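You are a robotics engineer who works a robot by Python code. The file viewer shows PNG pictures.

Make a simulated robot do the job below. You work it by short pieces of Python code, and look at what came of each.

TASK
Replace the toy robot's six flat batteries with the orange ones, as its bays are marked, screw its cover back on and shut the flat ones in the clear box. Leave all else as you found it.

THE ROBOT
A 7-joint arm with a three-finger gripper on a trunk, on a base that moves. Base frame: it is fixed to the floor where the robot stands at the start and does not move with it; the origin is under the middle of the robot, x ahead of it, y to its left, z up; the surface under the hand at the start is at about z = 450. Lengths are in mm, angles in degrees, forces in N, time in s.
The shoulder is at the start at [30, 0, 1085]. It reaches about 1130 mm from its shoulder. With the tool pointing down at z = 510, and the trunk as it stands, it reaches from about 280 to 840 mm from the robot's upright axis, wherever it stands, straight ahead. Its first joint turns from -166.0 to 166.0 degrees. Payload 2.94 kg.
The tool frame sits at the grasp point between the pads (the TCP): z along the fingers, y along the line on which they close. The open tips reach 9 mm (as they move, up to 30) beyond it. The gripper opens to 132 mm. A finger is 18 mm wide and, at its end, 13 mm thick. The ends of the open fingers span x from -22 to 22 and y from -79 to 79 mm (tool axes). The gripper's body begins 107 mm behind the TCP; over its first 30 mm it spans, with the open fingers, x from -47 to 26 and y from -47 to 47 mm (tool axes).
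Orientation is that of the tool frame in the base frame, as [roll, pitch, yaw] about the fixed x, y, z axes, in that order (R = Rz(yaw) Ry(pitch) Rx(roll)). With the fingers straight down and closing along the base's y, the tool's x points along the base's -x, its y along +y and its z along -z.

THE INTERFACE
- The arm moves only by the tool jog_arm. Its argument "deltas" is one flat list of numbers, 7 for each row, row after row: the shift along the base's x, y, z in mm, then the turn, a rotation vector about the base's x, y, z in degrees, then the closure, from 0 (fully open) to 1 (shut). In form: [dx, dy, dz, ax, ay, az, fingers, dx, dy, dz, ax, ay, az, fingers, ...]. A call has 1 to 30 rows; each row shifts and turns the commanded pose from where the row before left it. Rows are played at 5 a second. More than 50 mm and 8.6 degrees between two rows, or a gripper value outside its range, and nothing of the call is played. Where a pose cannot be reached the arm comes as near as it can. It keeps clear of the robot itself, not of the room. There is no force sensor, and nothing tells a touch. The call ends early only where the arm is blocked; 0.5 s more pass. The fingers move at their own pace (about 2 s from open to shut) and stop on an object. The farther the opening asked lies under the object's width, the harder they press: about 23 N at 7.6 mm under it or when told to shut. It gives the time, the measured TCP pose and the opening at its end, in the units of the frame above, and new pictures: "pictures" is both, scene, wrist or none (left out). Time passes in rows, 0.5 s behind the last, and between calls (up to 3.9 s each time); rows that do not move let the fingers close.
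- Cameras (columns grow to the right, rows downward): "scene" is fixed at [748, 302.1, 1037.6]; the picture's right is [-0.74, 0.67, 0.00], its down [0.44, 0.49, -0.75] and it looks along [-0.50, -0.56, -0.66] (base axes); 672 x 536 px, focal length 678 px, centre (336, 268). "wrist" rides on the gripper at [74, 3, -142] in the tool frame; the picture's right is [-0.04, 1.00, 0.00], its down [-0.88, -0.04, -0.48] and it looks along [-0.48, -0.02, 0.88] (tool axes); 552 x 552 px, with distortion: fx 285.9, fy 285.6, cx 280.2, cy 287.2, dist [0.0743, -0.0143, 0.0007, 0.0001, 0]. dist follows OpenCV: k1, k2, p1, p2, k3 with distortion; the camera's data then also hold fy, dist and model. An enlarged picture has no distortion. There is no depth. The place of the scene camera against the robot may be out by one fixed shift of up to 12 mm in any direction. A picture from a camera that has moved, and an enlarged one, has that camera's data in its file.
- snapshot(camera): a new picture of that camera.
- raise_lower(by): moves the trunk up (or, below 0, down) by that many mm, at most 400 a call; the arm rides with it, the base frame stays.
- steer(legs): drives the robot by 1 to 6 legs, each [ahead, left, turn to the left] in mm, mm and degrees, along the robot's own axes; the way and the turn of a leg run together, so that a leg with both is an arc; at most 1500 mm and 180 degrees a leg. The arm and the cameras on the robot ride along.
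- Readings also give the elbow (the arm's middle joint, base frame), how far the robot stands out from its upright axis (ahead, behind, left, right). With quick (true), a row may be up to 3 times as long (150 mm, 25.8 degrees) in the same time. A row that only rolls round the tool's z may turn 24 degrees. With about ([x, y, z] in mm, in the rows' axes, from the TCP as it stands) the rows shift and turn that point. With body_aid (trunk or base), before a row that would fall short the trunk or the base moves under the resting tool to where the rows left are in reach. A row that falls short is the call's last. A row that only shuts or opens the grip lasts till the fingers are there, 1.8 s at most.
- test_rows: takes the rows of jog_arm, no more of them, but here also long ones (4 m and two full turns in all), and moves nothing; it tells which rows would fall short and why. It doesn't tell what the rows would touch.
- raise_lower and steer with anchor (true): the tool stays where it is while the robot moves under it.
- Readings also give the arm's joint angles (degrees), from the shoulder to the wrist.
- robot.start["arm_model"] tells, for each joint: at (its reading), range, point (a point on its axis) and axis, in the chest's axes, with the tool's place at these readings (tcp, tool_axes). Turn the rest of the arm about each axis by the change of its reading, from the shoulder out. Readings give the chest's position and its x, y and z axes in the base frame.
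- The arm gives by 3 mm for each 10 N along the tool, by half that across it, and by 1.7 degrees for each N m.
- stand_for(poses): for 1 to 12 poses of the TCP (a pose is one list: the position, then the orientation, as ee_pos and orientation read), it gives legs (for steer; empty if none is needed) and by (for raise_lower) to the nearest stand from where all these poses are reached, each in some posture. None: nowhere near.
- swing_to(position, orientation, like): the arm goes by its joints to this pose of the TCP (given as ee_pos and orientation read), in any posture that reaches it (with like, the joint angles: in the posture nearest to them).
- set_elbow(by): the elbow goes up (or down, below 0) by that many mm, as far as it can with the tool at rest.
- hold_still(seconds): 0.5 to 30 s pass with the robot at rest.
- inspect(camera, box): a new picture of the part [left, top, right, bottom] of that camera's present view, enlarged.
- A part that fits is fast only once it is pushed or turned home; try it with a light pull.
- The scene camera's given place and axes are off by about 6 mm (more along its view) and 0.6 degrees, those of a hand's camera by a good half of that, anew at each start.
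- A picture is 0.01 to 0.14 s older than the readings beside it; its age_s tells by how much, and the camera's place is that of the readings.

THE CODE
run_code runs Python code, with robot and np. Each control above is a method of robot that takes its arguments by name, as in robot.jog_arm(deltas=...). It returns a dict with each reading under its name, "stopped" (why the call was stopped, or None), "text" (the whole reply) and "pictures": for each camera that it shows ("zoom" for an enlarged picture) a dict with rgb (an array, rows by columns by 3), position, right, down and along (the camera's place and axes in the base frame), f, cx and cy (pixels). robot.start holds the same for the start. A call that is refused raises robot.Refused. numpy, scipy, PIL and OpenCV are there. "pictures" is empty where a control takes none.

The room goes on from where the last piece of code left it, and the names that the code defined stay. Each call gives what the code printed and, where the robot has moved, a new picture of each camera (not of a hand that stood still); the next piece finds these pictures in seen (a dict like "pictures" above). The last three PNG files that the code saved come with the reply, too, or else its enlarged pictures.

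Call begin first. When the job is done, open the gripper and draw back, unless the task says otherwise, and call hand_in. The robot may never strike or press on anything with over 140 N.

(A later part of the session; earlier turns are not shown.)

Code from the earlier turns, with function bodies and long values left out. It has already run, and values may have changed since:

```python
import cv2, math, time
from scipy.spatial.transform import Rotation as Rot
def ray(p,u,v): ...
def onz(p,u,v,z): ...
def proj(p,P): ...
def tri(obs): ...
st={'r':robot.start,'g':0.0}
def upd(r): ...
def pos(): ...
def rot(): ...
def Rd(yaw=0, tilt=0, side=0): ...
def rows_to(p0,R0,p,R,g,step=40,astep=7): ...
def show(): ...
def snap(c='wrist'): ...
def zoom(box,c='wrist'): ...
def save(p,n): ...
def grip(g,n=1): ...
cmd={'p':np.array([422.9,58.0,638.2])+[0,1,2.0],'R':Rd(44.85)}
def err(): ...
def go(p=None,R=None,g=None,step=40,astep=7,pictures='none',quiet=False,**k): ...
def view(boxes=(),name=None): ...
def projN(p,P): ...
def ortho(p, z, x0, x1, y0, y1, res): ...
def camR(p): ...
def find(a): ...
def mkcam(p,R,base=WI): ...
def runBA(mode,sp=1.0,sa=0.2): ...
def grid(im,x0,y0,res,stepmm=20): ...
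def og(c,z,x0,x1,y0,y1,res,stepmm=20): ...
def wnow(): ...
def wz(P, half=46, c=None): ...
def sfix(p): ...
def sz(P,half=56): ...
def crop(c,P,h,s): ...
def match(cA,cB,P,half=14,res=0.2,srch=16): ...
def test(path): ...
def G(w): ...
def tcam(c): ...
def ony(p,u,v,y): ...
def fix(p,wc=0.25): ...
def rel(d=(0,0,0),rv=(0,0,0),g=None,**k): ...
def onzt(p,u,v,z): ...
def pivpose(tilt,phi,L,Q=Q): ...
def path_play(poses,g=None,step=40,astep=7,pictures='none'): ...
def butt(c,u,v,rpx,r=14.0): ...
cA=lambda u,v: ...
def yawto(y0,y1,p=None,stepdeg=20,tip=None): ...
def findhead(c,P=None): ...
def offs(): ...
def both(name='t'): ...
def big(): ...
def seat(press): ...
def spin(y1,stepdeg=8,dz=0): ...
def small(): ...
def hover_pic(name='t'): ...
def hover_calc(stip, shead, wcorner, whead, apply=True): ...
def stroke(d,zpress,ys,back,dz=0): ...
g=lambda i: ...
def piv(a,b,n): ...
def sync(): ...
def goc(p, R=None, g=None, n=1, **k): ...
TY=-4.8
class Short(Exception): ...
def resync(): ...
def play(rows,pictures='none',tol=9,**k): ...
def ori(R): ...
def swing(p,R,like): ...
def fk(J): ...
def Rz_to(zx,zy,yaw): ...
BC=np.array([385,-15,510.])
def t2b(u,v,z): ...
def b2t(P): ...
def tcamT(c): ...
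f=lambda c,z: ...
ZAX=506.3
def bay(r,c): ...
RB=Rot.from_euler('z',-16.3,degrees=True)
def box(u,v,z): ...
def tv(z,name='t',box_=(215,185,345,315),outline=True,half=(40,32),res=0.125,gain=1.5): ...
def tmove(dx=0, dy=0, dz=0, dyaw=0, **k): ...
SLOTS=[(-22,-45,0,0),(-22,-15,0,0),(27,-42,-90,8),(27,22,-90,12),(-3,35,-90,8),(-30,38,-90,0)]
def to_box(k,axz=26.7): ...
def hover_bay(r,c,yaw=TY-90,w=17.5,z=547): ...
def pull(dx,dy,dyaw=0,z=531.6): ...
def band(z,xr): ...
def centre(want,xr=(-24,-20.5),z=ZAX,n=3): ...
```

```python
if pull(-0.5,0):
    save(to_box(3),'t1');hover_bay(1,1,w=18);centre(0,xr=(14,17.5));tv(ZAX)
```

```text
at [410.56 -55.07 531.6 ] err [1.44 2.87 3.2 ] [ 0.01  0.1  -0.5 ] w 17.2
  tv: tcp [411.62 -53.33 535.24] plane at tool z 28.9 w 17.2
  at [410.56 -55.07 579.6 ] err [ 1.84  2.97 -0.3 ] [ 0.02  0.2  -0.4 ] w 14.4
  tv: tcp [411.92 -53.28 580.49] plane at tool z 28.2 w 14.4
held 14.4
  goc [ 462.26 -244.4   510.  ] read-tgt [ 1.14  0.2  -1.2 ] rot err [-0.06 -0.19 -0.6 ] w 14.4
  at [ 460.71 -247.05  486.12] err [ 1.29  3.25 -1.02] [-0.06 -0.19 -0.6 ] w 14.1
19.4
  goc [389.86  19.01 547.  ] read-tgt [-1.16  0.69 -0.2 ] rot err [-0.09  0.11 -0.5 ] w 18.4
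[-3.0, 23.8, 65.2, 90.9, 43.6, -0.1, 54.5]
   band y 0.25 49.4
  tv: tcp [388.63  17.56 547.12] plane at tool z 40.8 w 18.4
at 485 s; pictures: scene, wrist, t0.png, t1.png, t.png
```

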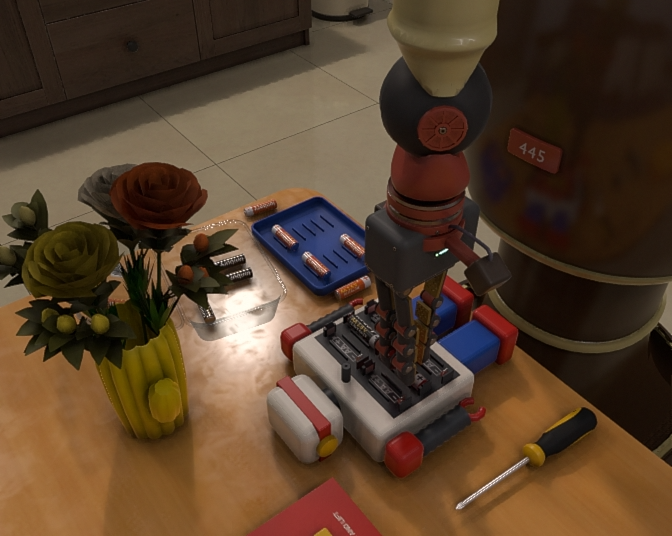

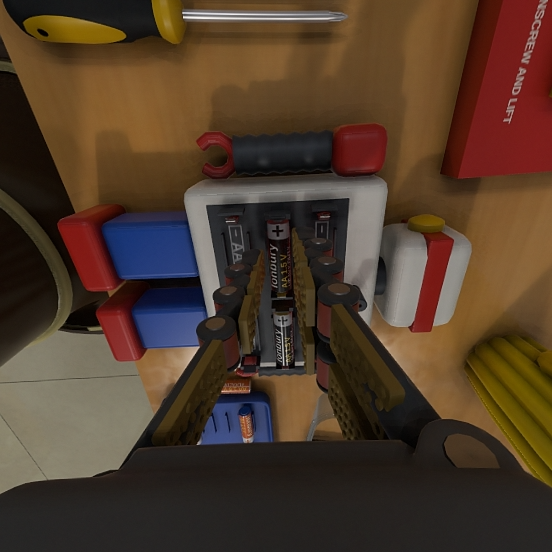

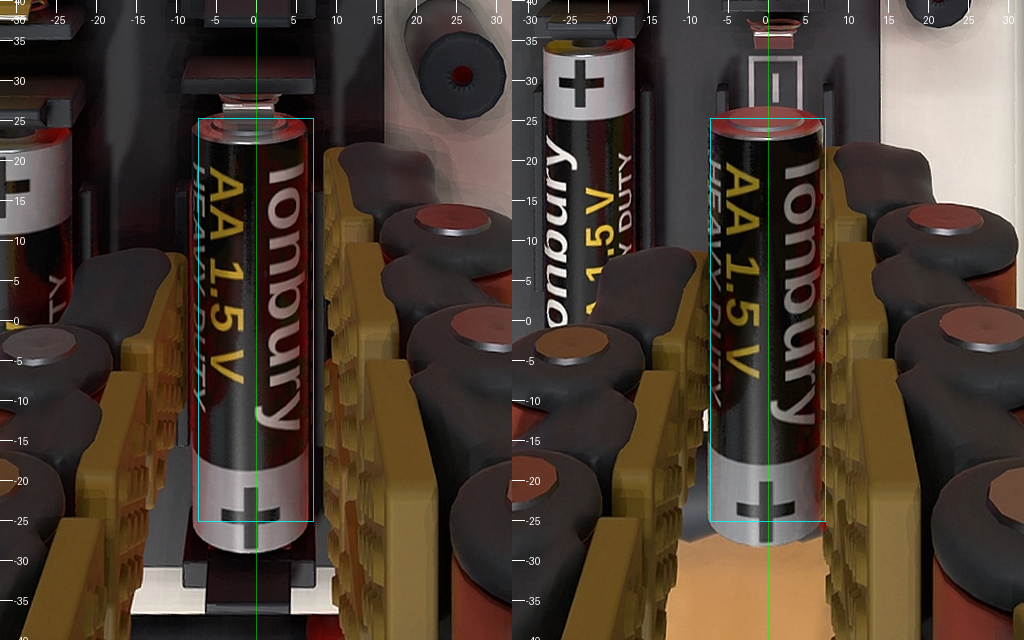

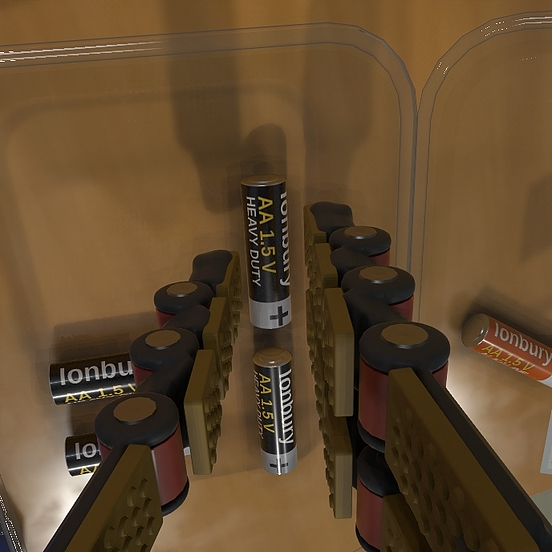

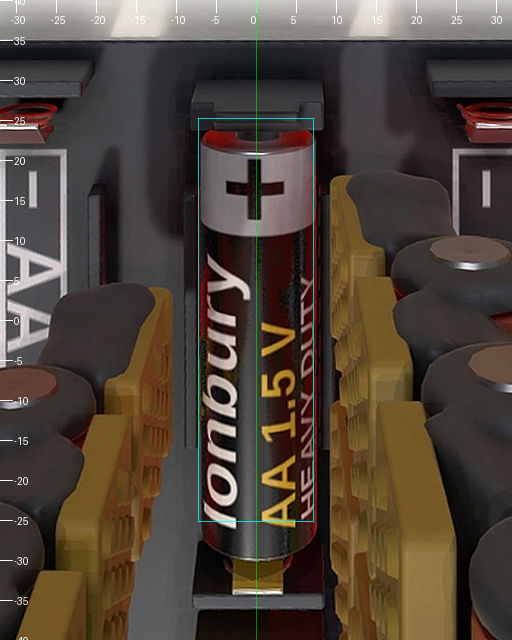

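```python
if pull(-0.8,0):
    a=to_box(4);hover_bay(1,0,w=18);y=centre(0,xr=(14,17.5));tv(ZAX,'t')
    if abs(y)<0.8 and pull(-0.8,0):
        b=to_box(5);save(np.hstack([a,b]),'t1')
```

```text
at [386.89  15.91 531.52] err [2.01 2.29 1.88] [-0.1   0.01 -0.5 ] w 18.1
  tv: tcp [388.67  17.53 533.05] plane at tool z 26.8 w 18.1
  at [386.89  15.91 579.52] err [ 3.41  1.59 -0.62] [-0.21 -0.08 -0.4 ] w 14.3
  tv: tcp [388.74  17.13 579.8 ] plane at tool z 27.9 w 14.3
held 14.3
  goc [ 438.88 -224.02  510.  ] read-tgt [0.52 0.52 0.7 ] rot err [-0.12 -0.07 -0.4 ] w 14.3
  at [ 437.26 -226.6   486.46] err [ 1.84  2.1  -0.76] [-0.12 -0.07 -0.4 ] w 14.3
19.1
  goc [384.05 -50.24 547.  ] read-tgt [ 0.15 -0.96 -0.6 ] rot err [-0.  -0.  -0.4] w 18.4
[8.2, 22.8, 66.7, 90.2, 37.8, 0.0, 49.2]
   band y -0.95 58.8
   band y -0.45 67.9
   band y 0.05 57.3
  tv: tcp [383.63 -50.63 547.51] plane at tool z 41.2 w 18.4
  at [379.79 -53.14 532.38] err [3.61 0.54 1.22] [-0.13 -0.29 -0.4 ] w 17.7
  tv: tcp [382.77 -51.68 534.93] plane at tool z 28.6 w 17.7
  at [379.79 -53.14 580.38] err [1.71 2.34 0.12] [-0.12 -0.19 -0.4 ] w 14.5
  tv: tcp [379.96 -52.62 580.56] plane at tool z 27.1 w 14.5
held 14.5
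  goc [ 417.37 -214.61  510.  ] read-tgt [ 0.63 -0.29  0.1 ] rot err [-0.09 -0.29 -0.4 ] w 14.5
  at [ 415.35 -216.61  485.4 ] err [2.25 1.91 0.1 ] [ 0.01 -0.32 -0.4 ] w 14.5
19.5
at 528 s; pictures: scene, wrist, t.png, t0.png, t1.png
```

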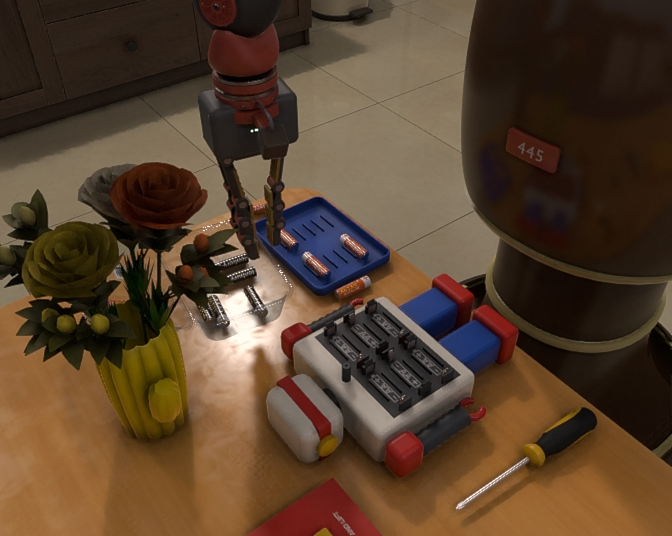

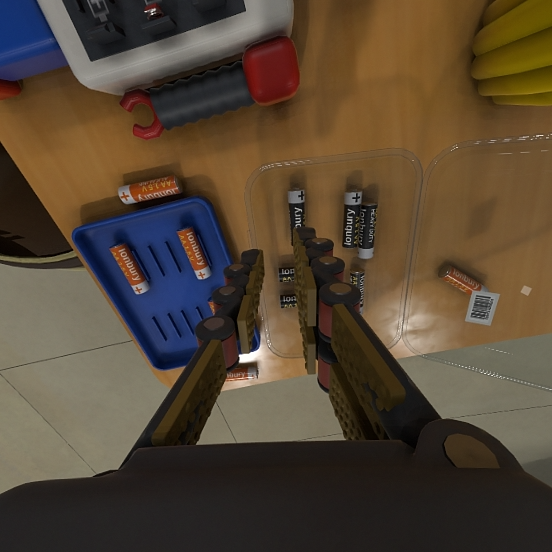

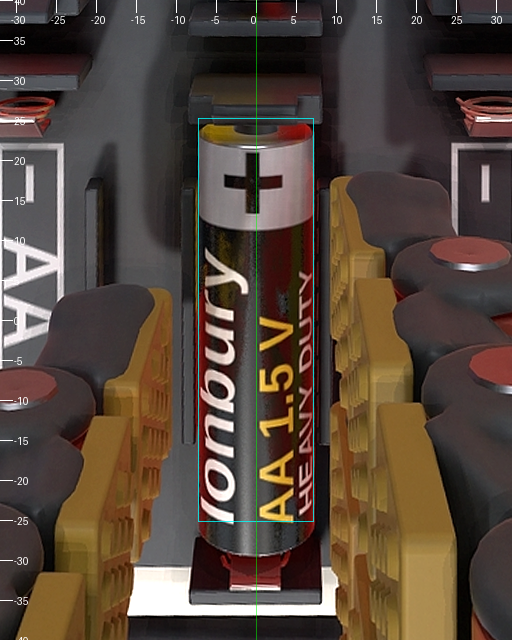

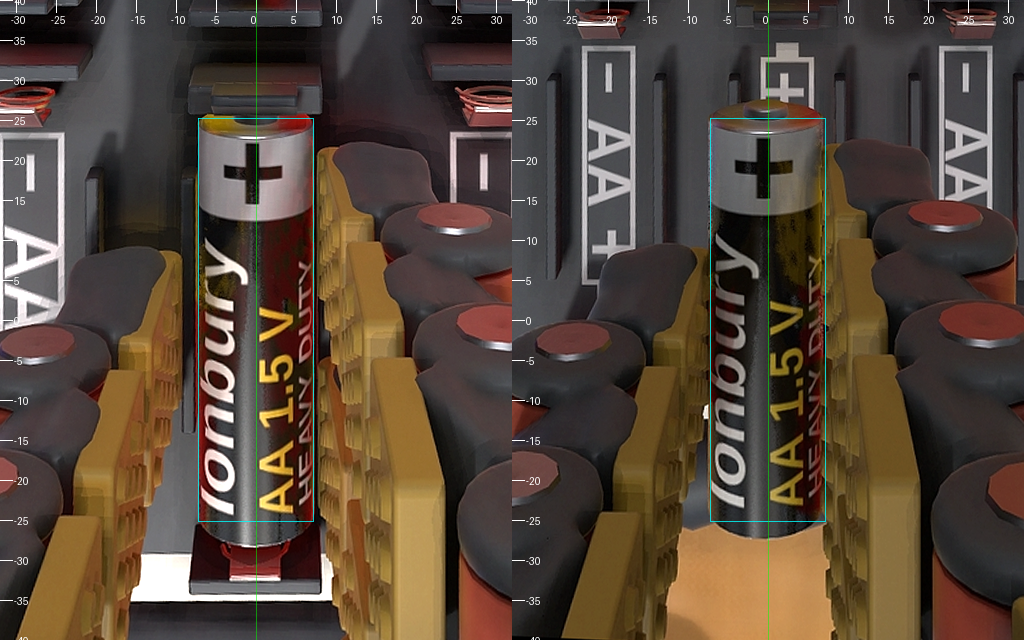

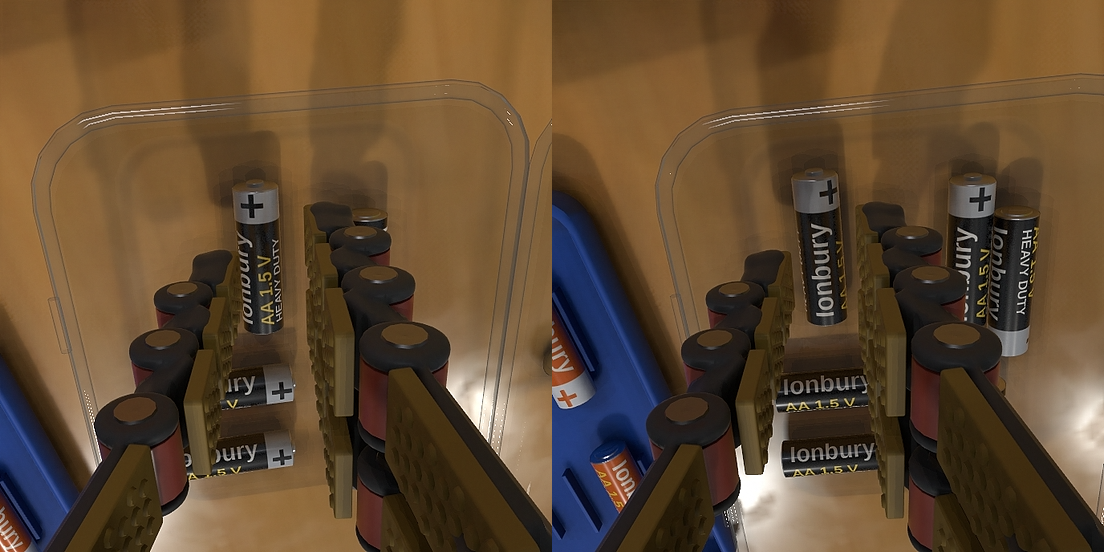

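```python
go([400,-120,610],Rd(-50),g=G(70));go([440,-18,600],Rd(TY));upd(robot.hold_still(seconds=0.7))
E1=wz(BC,110);save(cv2.convertScaleAbs(og(tcamT(E1),499.3,-50,65,-75,75,0.125,10),alpha=1.5),'o1')
go([400,-150,600]);go([365,-240,560],Rd(0));upd(robot.hold_still(seconds=0.7));T1=wnow();T1z=fix(zoom([60,0,500,300]));ES=sz(BC,85)
save(og(T1,459,225,360,-400,-115,0.2,10),'o2');save(cv2.convertScaleAbs(ES['rgb'],alpha=1.5),'s');show()
```

```text
at [ 400. -120.  610.] err [ 3.8  1.3 -1.7] [-0.08 -0.06 -0.6 ] w 70.0
  at [440. -18. 600.] err [ 0.7  3.7 -1.6] [-0.1   0.01 -0.3 ] w 70.0
  at [ 400. -150.  600.] err [-0.5  2.4 -1.7] [-0.   0.  -0.5] w 70.0
  at [ 365. -240.  560.] err [-1.4  2.5 -3.3] [-0.2 -0.2 -0.3] w 70.0
t 536.5 pos [363.2, -237.7, 556.5] ori [-179.8, 0.1, 179.7] w 70.0 J [35.6, 36.3, 37.5, 105.7, -12.8, 0.0, -22.4]
at 537 s; pictures: scene, wrist, o1.png, o2.png, s.png
```

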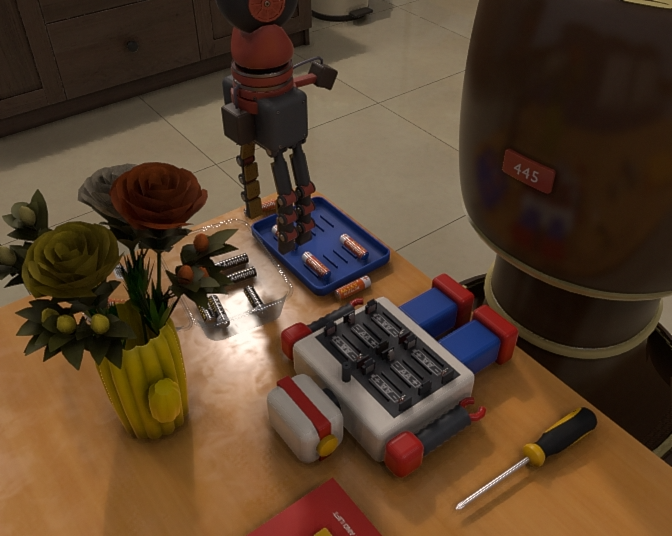

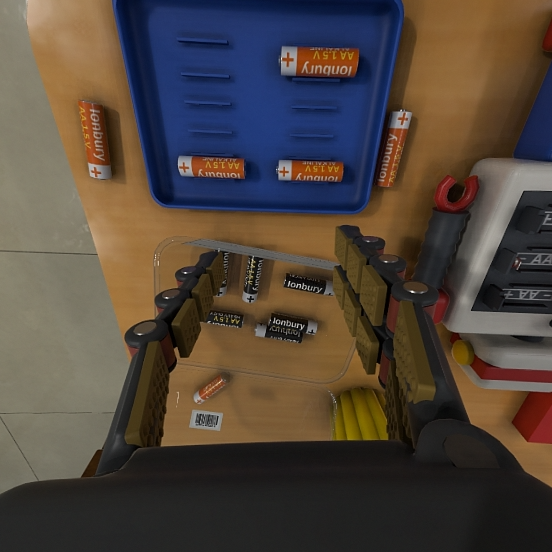

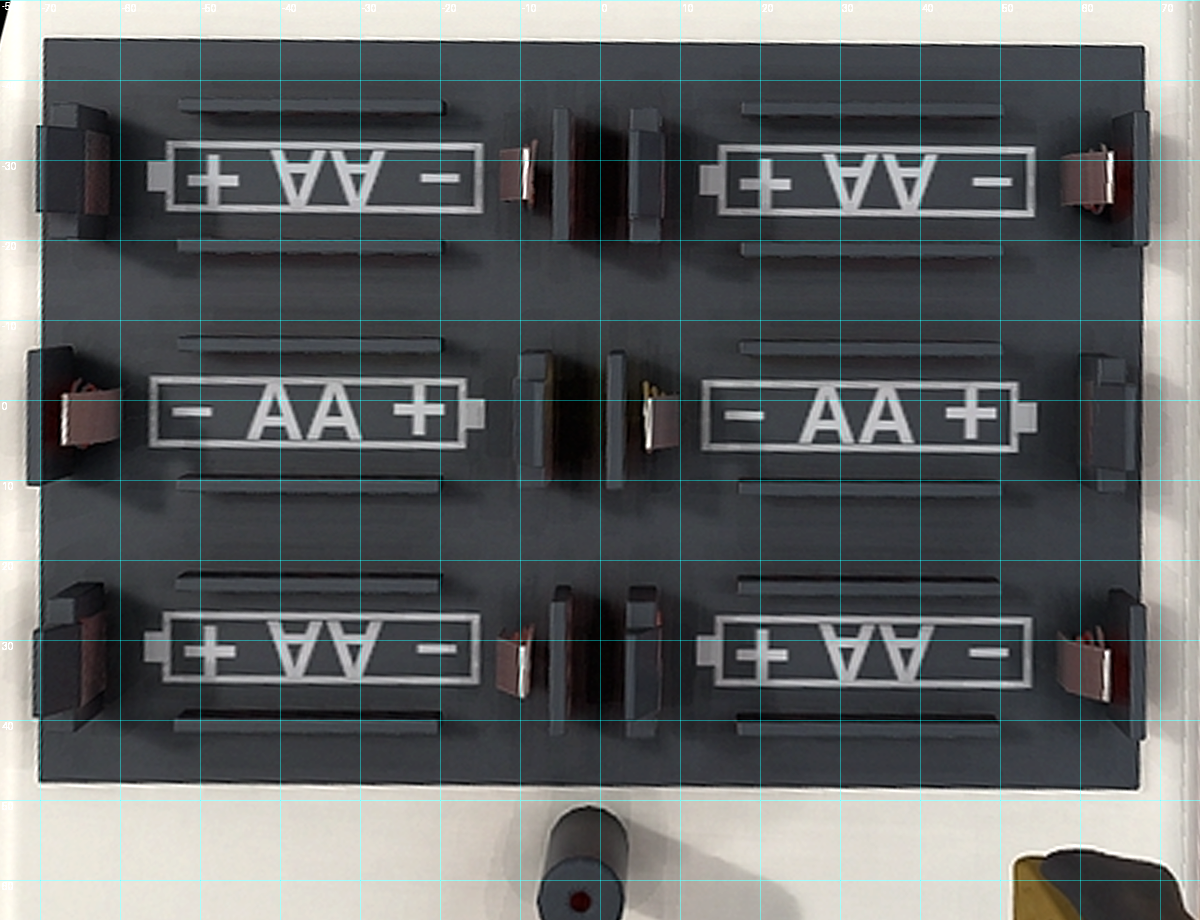

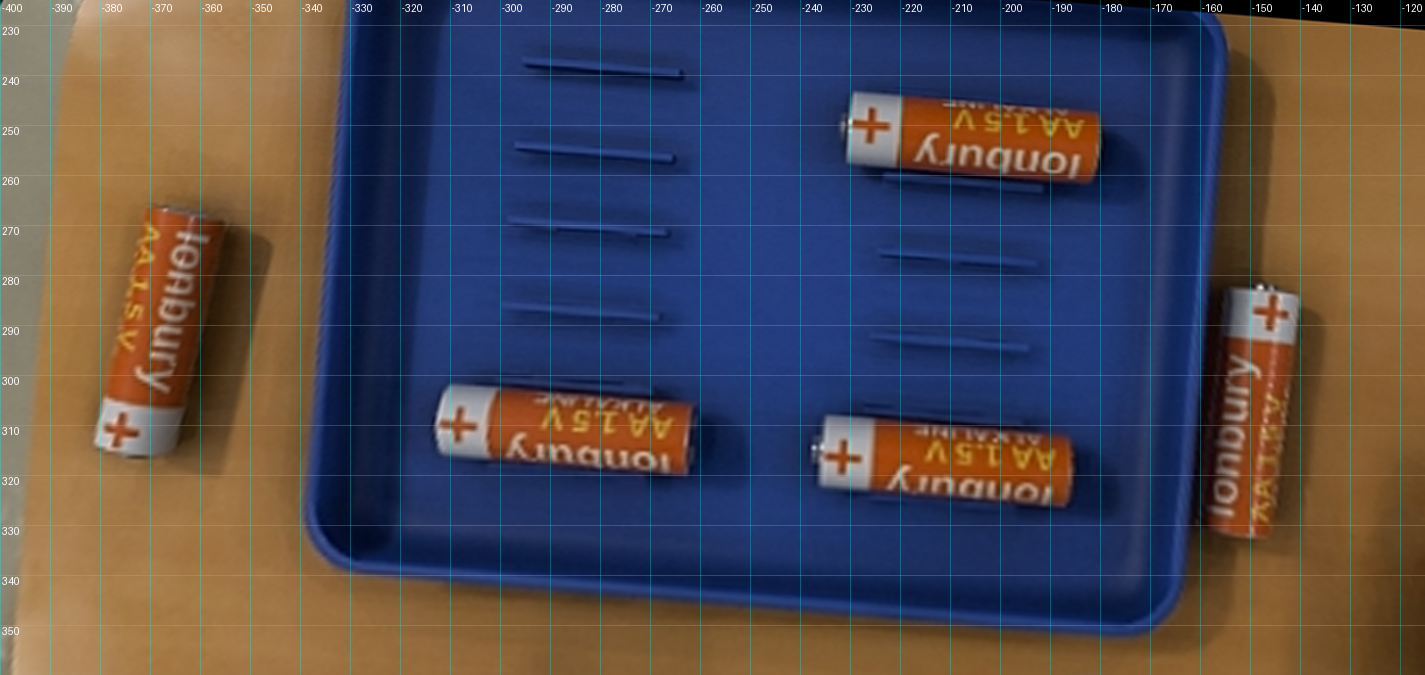

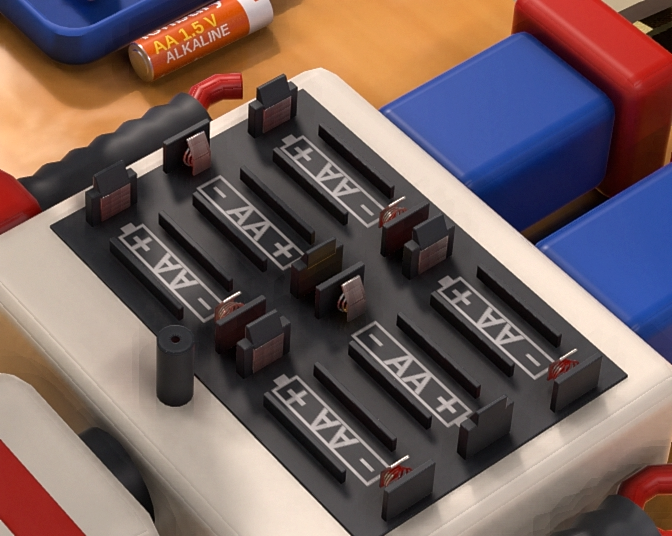

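```python
TC=t2b(1.7,-1.1,0)[:2];TY=-5.1;RT=Rot.from_euler('z',TY,degrees=True);print(TC)
def bay(r,c): return t2b([-29.3,0,29.3][r],[-34.8,34.8][c],ZAX)
cmd['p']=cmd['p']+[1.0,2.0,-1.0];cmd['R']=Rot.from_rotvec([0,0,-0.4],degrees=True)*cmd['R']
go([340,-270,570],Rd(45),g=G(20));go([311,-287.3,550],Rd(85.5));goc([311,-287.3,502],step=12);upd(robot.hold_still(seconds=0.7));show()
tv(459.3);c=st['tv'][0];s=sz([311,-287,462]);save(s,'s')
```

```text
[386.6  -16.24]
  at [ 340. -270.  570.] err [-0.7  1.   0.3] [0.14 0.   0.1 ] w 20.1
  at [ 311.  -287.3  550. ] err [ 0.4  2.4 -1.1] [ 0.11  0.09 -0.1 ] w 20.1
  goc [ 311.  -287.3  502. ] read-tgt [ 0.8  0.2 -0.5] rot err [-0.09  0.11 -0.3 ] w 20.1
t 543.0 pos [311.5, -287.0, 501.4] ori [179.9, -0.1, -94.7] w 20.1 J [45.7, 36.3, 51.4, 92.2, -60.7, 0.0, -70.3]
  tv: tcp [ 312.21 -287.45  502.55] plane at tool z 43.2 w 20.1
at 543 s; pictures: scene, wrist, t.png, s.png
```

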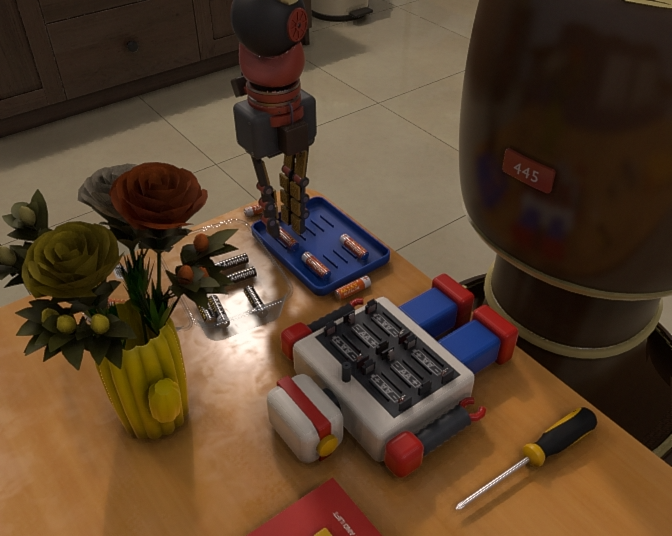

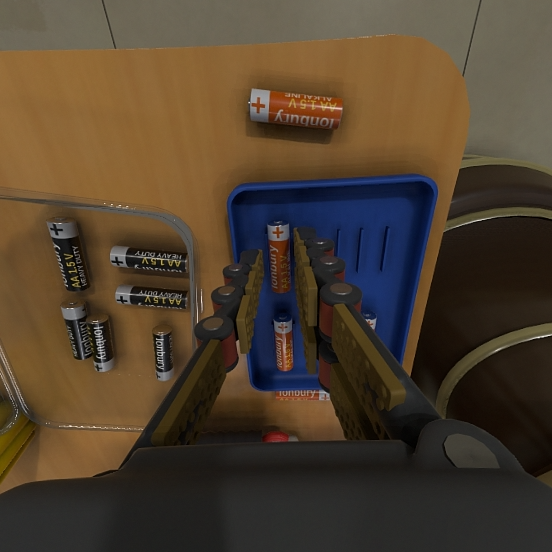

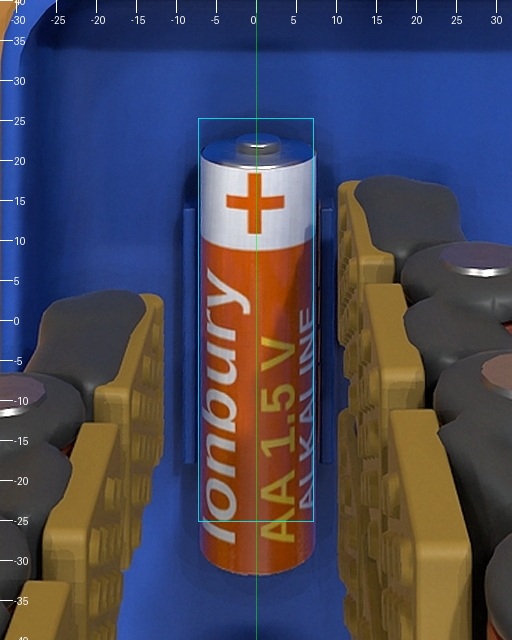

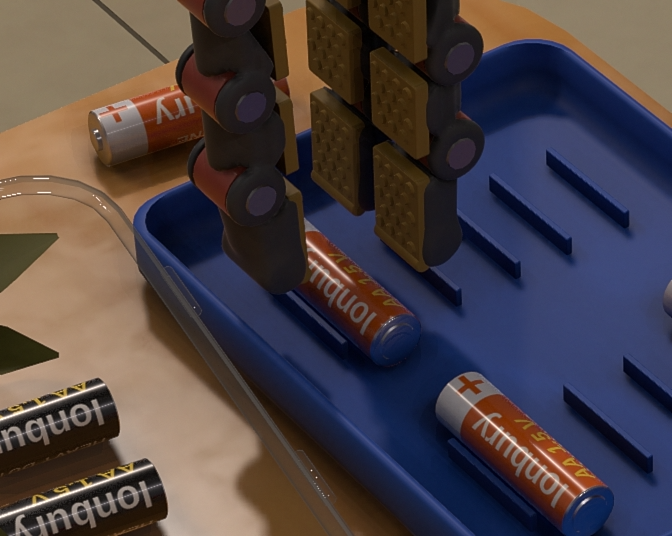

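```python
c,zt=st['tv']
def tvpix(x,y):
    c,zt=st['tv'];return projN(tcam(c),[x,y,zt])
print(tri([(c,*tvpix(14.7,-0.2)),(T1,*projN(T1,[309.7,-308.6,459]))]))
print(tri([(s,470,386),(T1,*projN(T1,[316.3,-231.5,459]))]))
print('table pt',tri([(s,97,138),(T1,*projN(T1,[317,-373.5,459]))]))
```

```text
(array([ 309.72, -305.24,  469.38]), [0.93, 0.93])
(array([ 315.97, -231.81,  464.85]), [0.47, 0.47])
table pt (array([ 317.06, -375.21,  454.62]), [0.86, 0.86])
at 543 s; pictures: none, as the robot has not moved
```

```python
def pick(dx,dy,z=484.3,dyaw=0,zax=459.5):
    tmove(dx,dy,0,dyaw,quiet=True);tmove(0,0,z-pos()[2],step=3);i1=tv(zax,None)
    w=grip(1.0,3);zp=pos()[2];tmove(0,0,12,step=4,quiet=True);tmove(0,0,40,step=12);i2=tv(pos()[2]-25.5,None);print('held',st['r']['grip_width'],'gripped at',zp)
    save(np.hstack([i1,i2]),'t0');return st['r']['grip_width']>12
def over_bay(r,c,yaw=None,z=549,xoff=0):
    yaw=TY-90 if yaw is None else yaw;p=bay(r,c);R=Rd(yaw);p=p-R.apply([xoff,0,0])
    y0=(cmd['R']*Rd(0).inv()).as_euler('xyz',degrees=True)[2]
    go([cmd['p'][0]+15,cmd['p'][1],590],step=25,quiet=True);go([370,-130,595],Rd((y0+yaw)/2),step=30,quiet=True);go([p[0],p[1],590],R,step=30,quiet=True);goc([p[0],p[1],z],step=10);upd(robot.hold_still(seconds=0.7));print(st['r']['joint angles'])
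if pick(-2.0,0):
    over_bay(1,0);tv(511,'t',half=(48,40),box_=(205,165,355,315));save(cv2.convertScaleAbs(sz(bay(1,0)+[0,0,6])['rgb'],alpha=1.5),'s')
```

```text
at [ 312.52 -285.47  485.92] err [-0.52 -0.33 -0.92] [ 0.01  0.1  -0.2 ] w 20.1
  tv: tcp [ 311.71 -284.49  486.19] plane at tool z 26.7 w 20.1
  at [ 312.52 -285.47  537.92] err [ 0.08  0.77 -0.02] [-0.09  0.11 -0.2 ] w 18.5
  tv: tcp [ 313.14 -285.01  538.43] plane at tool z 26.0 w 18.5
held 18.5 gripped at 483.7
  goc [383.51 -50.9  549.  ] read-tgt [1.29 1.5  4.3 ] rot err [-0.01 -0.1  -0.2 ] w 18.5
[8.0, 22.3, 59.9, 97.6, 30.4, -0.1, 57.0]
  tv: tcp [382.09 -50.09 553.74] plane at tool z 42.7 w 18.5
at 559 s; pictures: scene, wrist, t0.png, t.png, s.png
```

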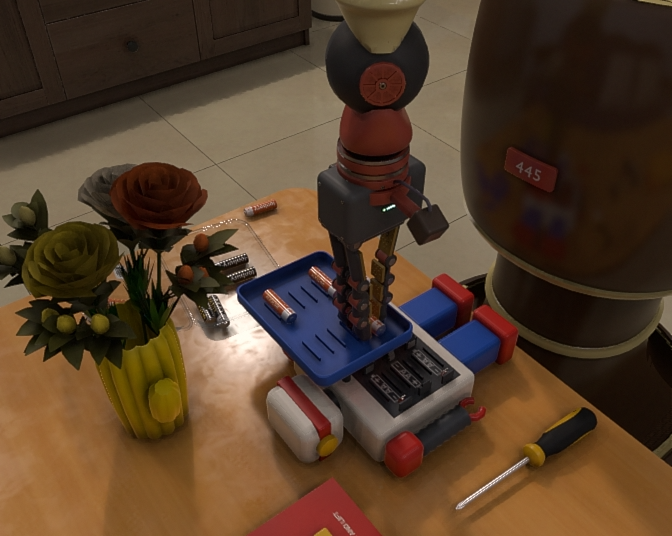

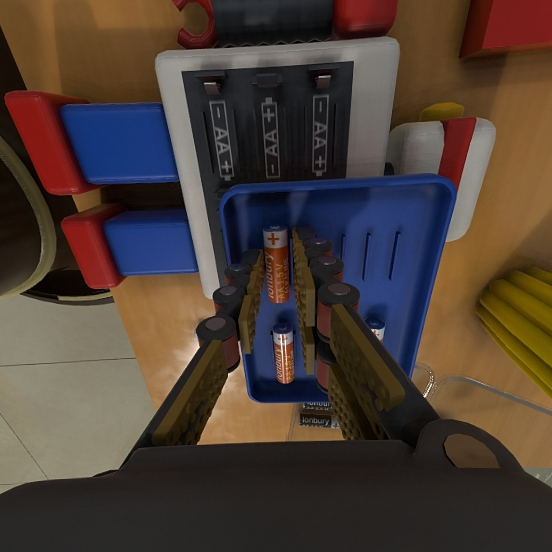

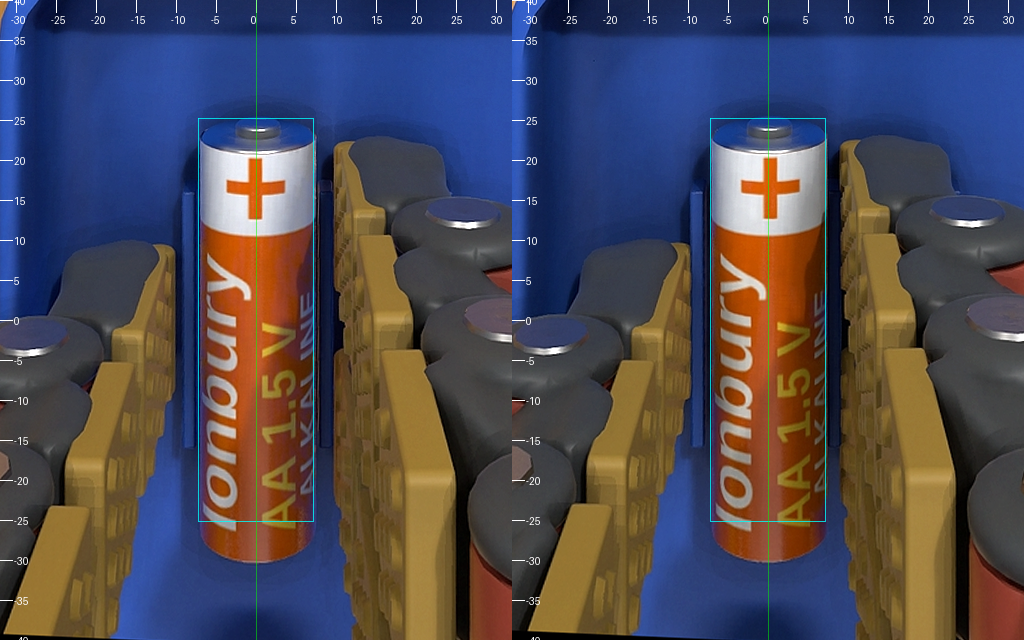

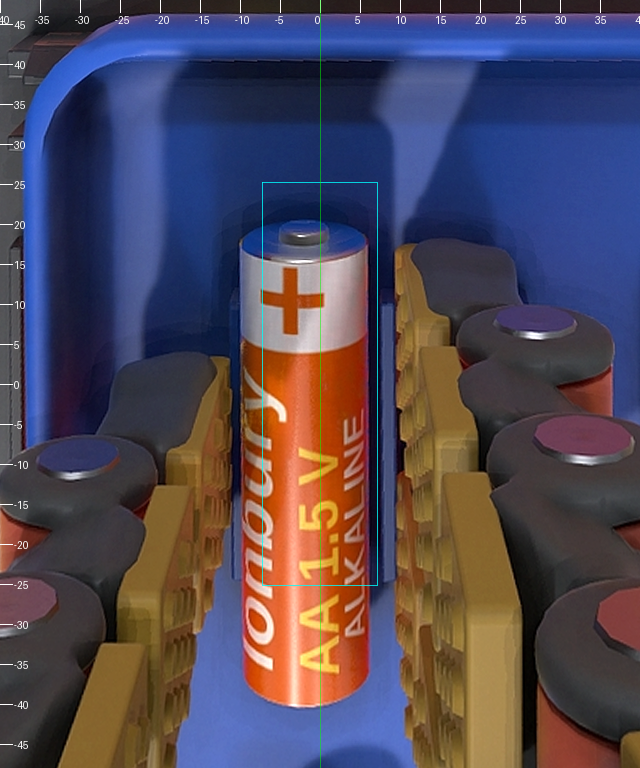

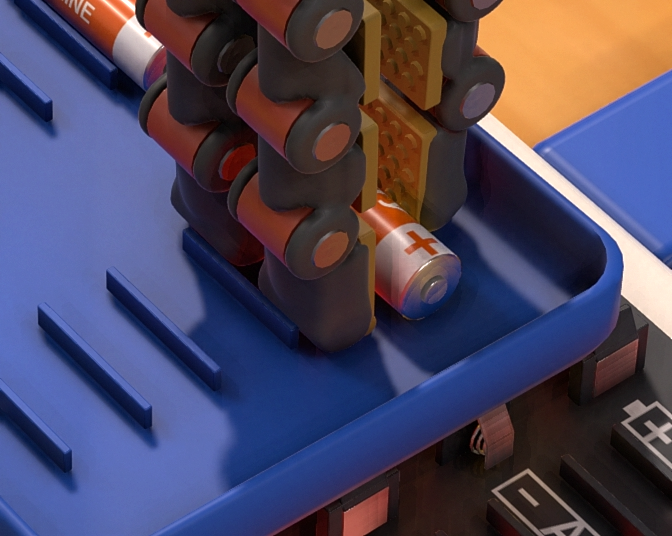

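```python
rel([0,0,8],step=2);i1=tv(pos()[2]-25.5,None);s1=sz([420,-80,520],130)
rel([0,0,14],step=3);upd(robot.hold_still(seconds=1));i2=tv(pos()[2]-25.5,None);s2=sz([420,-80,520],130)
save(np.hstack([i1,i2]),'t');save(np.hstack([s1['rgb'],s2['rgb']]),'s')
```

```text
at [382.4  -52.18 553.56] err [-0.6   0.88  0.04] [-0.19  0.12 -0.3 ] w 18.5
  tv: tcp [383.34 -50.47 554.24] plane at tool z 26.1 w 18.5
  at [382.4  -52.18 567.56] err [-0.9   0.18 -0.26] [-0.19  0.12 -0.3 ] w 18.5
  tv: tcp [382.08 -52.37 566.86] plane at tool z 25.6 w 18.5
at 563 s; pictures: scene, wrist, t.png, s.png
```

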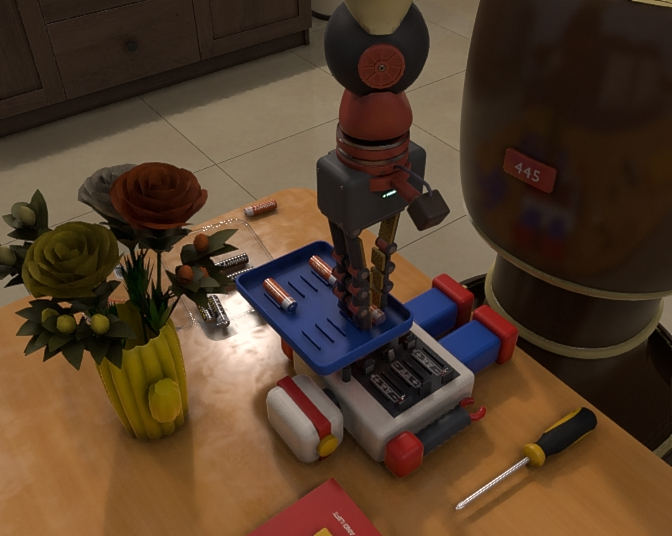

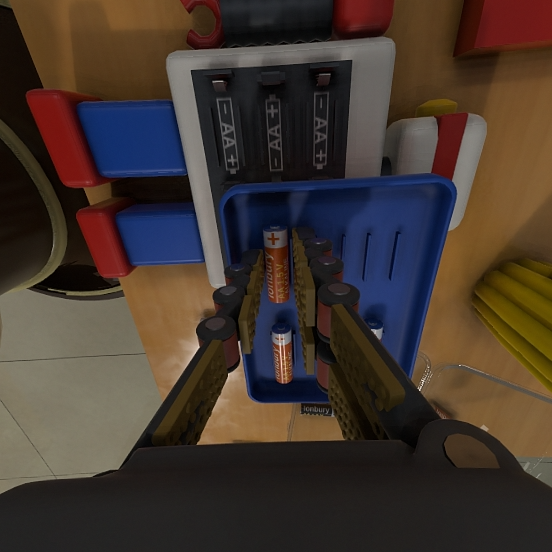

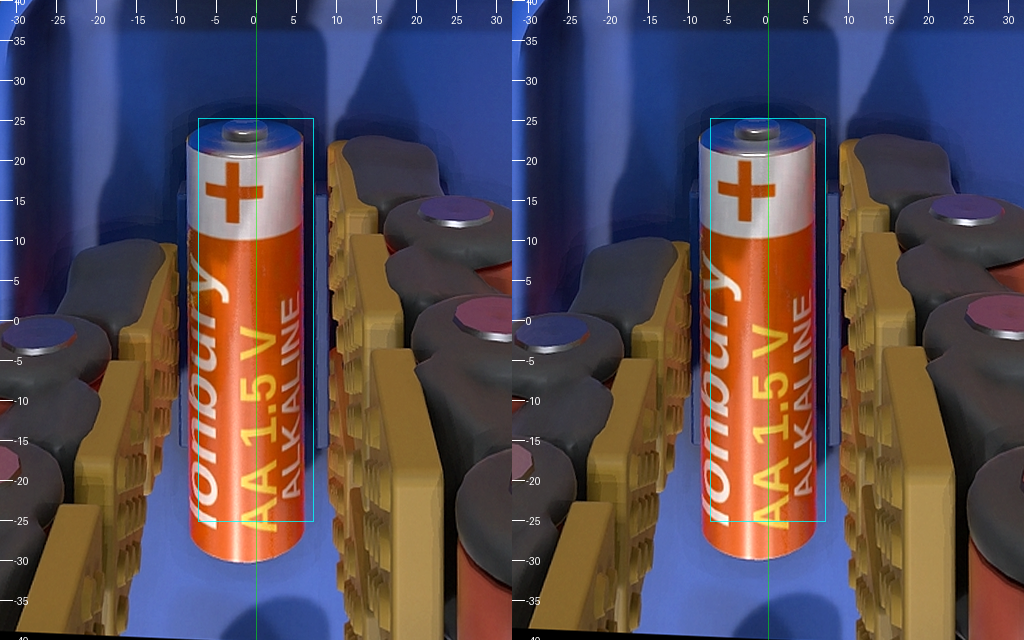

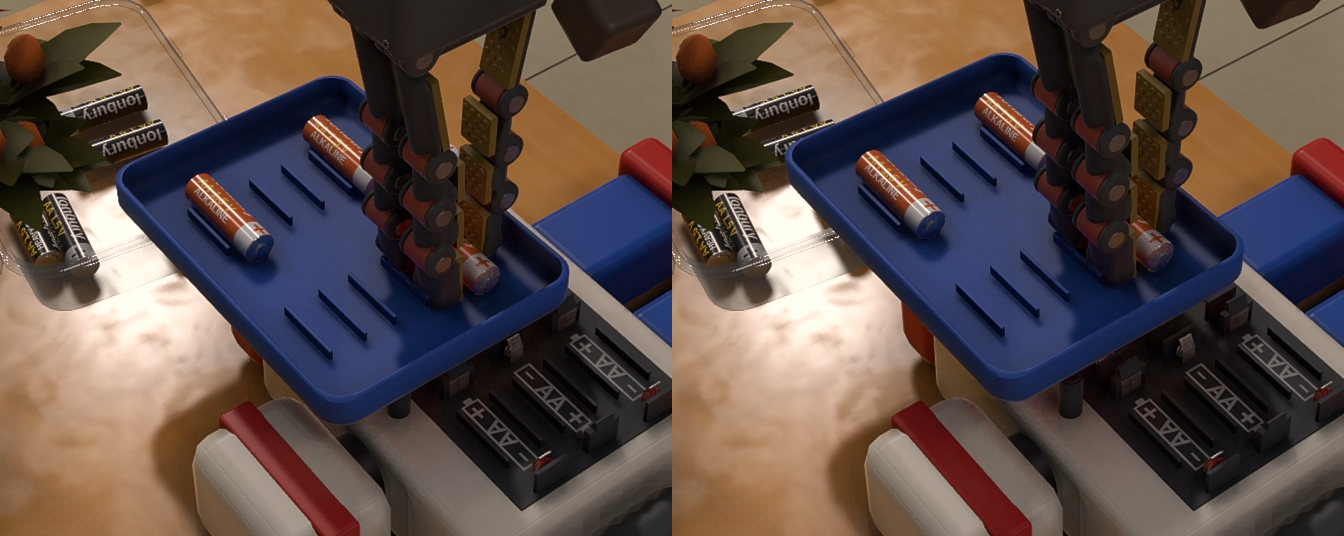

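```python
rel([0,0,8],step=4)
go([370,-130,578],Rd(-5),step=10,astep=4);i1=tv(pos()[2]-25.5,None)
go([325,-285,575],Rd(85.5),step=12,astep=4);goc([308.5,-295,550],step=6);show();i2=tv(pos()[2]-25.5,None)
save(np.hstack([i1,i2]),'t');c=wnow()
save(np.hstack([og(c,495,300,420,-400,-160,0.3),]),'o1')
```

```text
at [382.4  -52.18 575.56] err [-0.7   1.58  0.14] [-0.19  0.12 -0.3 ] w 18.5
  at [ 370. -130.  578.] err [ 0.7  0.7 -1.4] [-0.13 -0.29 -0.  ] w 18.5
  tv: tcp [ 372.   -129.29  577.74] plane at tool z 26.6 w 18.5
  at [ 325. -285.  575.] err [-1.   2.3 -0.6] [-0.02 -0.3  -0.3 ] w 18.5
  goc [ 308.5 -295.   550. ] read-tgt [-0.7  1.1 -0.4] rot err [ 0.31  0.08 -0.2 ] w 18.5
t 576.8 pos [307.8, -293.9, 549.6] ori [179.9, 0.3, -94.7] w 18.5 J [46.8, 36.9, 38.5, 104.7, -69.4, -0.3, -62.7]
  tv: tcp [ 308.31 -293.44  551.74] plane at tool z 27.6 w 18.5
at 577 s; pictures: scene, wrist, t.png, o1.png
```

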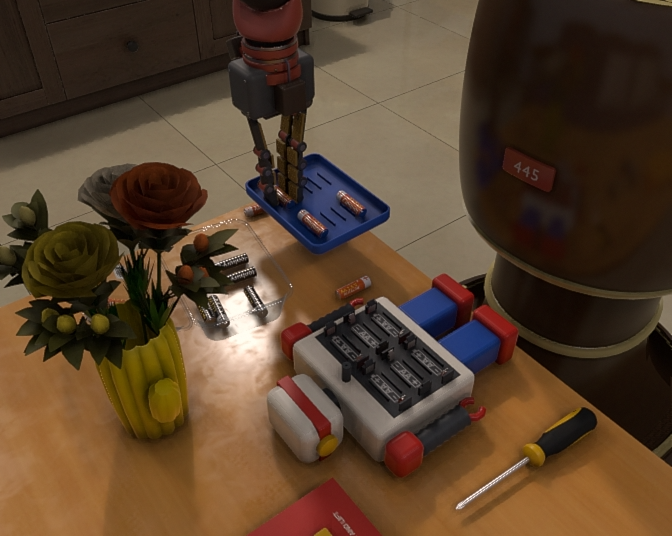

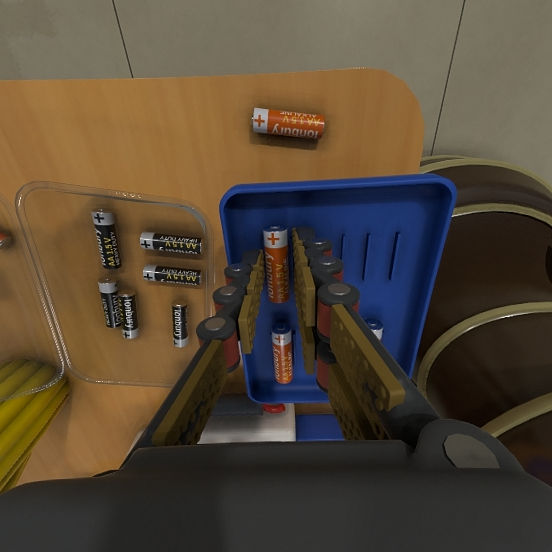

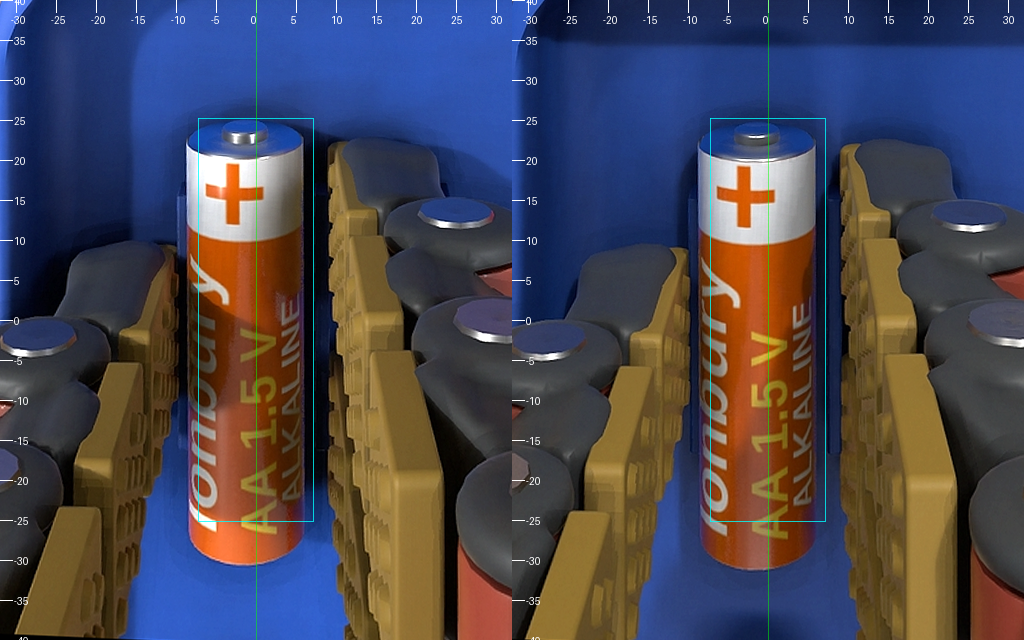

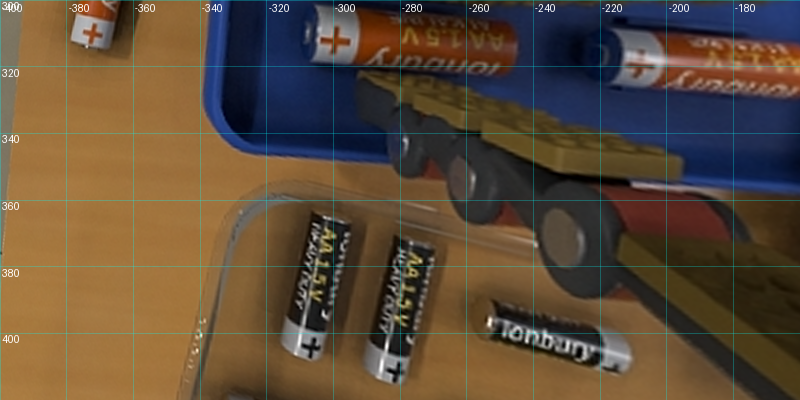

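```python
rel([0,0,-50],step=6);rel([0,0,484.3-pos()[2]],step=2.5);print(pos());print(grip(G(23),3));rel([0,0,17],step=4);upd(robot.hold_still(seconds=0.7))
tv(459.5);save(sz([300,-250,462],110),'s')
```

```text
at [ 308.98 -295.64  500.32] err [-1.18  0.74 -0.92] [ 0.41  0.07 -0.2 ] w 18.5
  at [ 308.98 -295.64  485.22] err [-0.98  1.24 -0.72] [ 0.7  -0.06 -0.2 ] w 18.5
[ 308.  -294.4  484.5]
22.8
  at [ 308.98 -295.64  502.22] err [ 0.32  1.14 -1.12] [-0.21 -0.08 -0.3 ] w 23.2
  tv: tcp [ 309.37 -295.29  501.9 ] plane at tool z 42.4 w 23.2
at 584 s; pictures: scene, wrist, t.png, s.png
```

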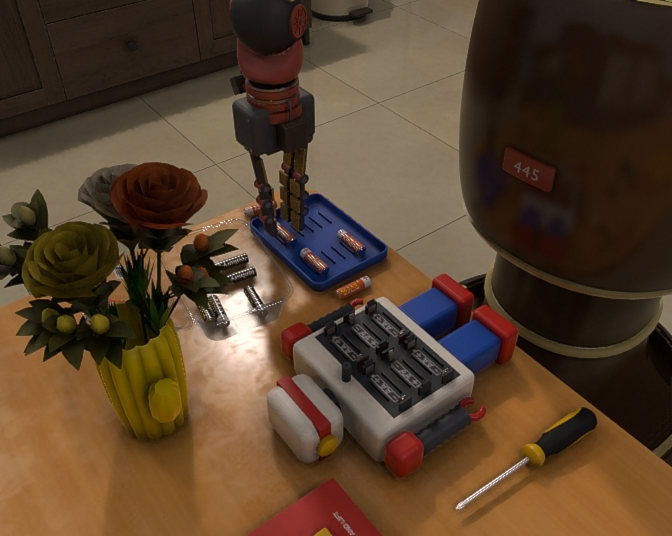

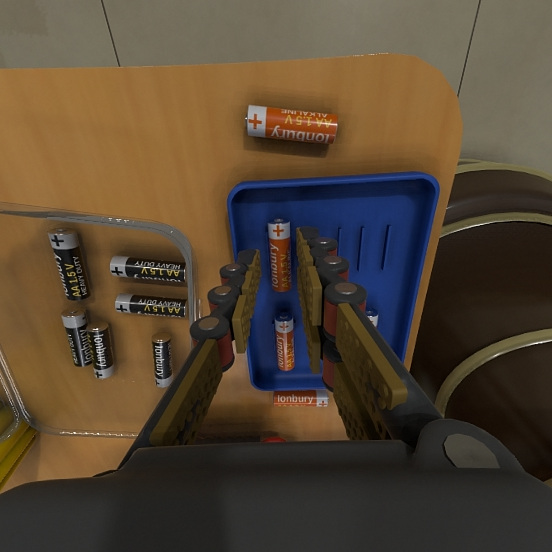

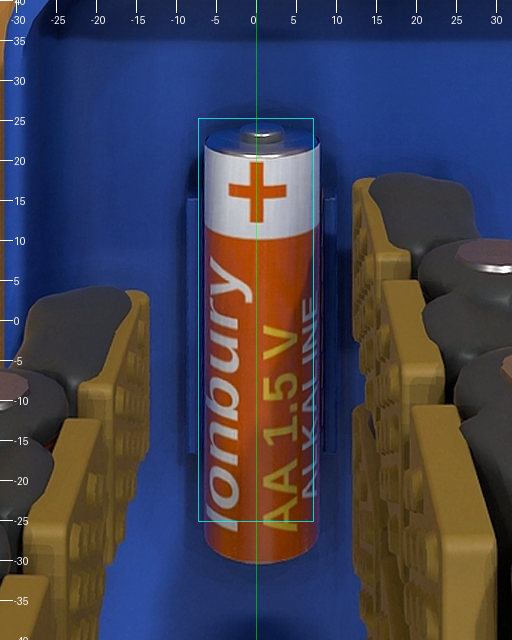

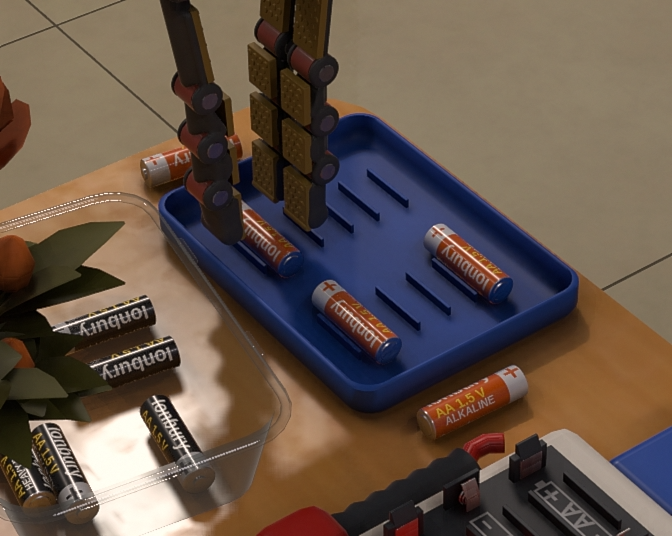

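```python
def pick(dx,dy,z=486.0,dyaw=0,zax=459.5):
    tmove(dx,dy,0,dyaw,quiet=True);tmove(0,0,z-pos()[2],step=3);i1=tv(zax,None)
    if st['r']['grip_width']>18.2 and zax>458: print('on the ribs outside');save(i1,'t0');return False
    w=grip(1.0,3);zp=pos()[2];print('w',w,'at',zp)
    if not 12.5<w<15.5: save(np.hstack([i1,tv(zax,None)]),'t0');return False
    tmove(0,0,12,step=3,quiet=True);tmove(0,0,30,step=12);i2=tv(pos()[2]-26.5,None);print('held',st['r']['grip_width'])
    save(np.hstack([i1,i2]),'t0');return st['r']['grip_width']>12
grip(G(16.8),3);centre(0,xr=(12,16),z=459.5);print(pick(-1.5,0))
```

```text
band y 0.15 64.2
  at [ 309.1  -294.14  486.72] err [1.5  1.04 1.08] [ 0.01  0.1  -0.3 ] w 16.3
  tv: tcp [ 310.27 -293.5   487.67] plane at tool z 28.2 w 16.3
w 14.4 at 487.5
  at [ 309.1  -294.14  528.72] err [-1.    0.74 -1.22] [ 0.22  0.18 -0.3 ] w 14.2
  tv: tcp [ 308.72 -293.4   528.02] plane at tool z 27.0 w 14.2
held 14.2
True
at 591 s; pictures: scene, wrist, t0.png
```

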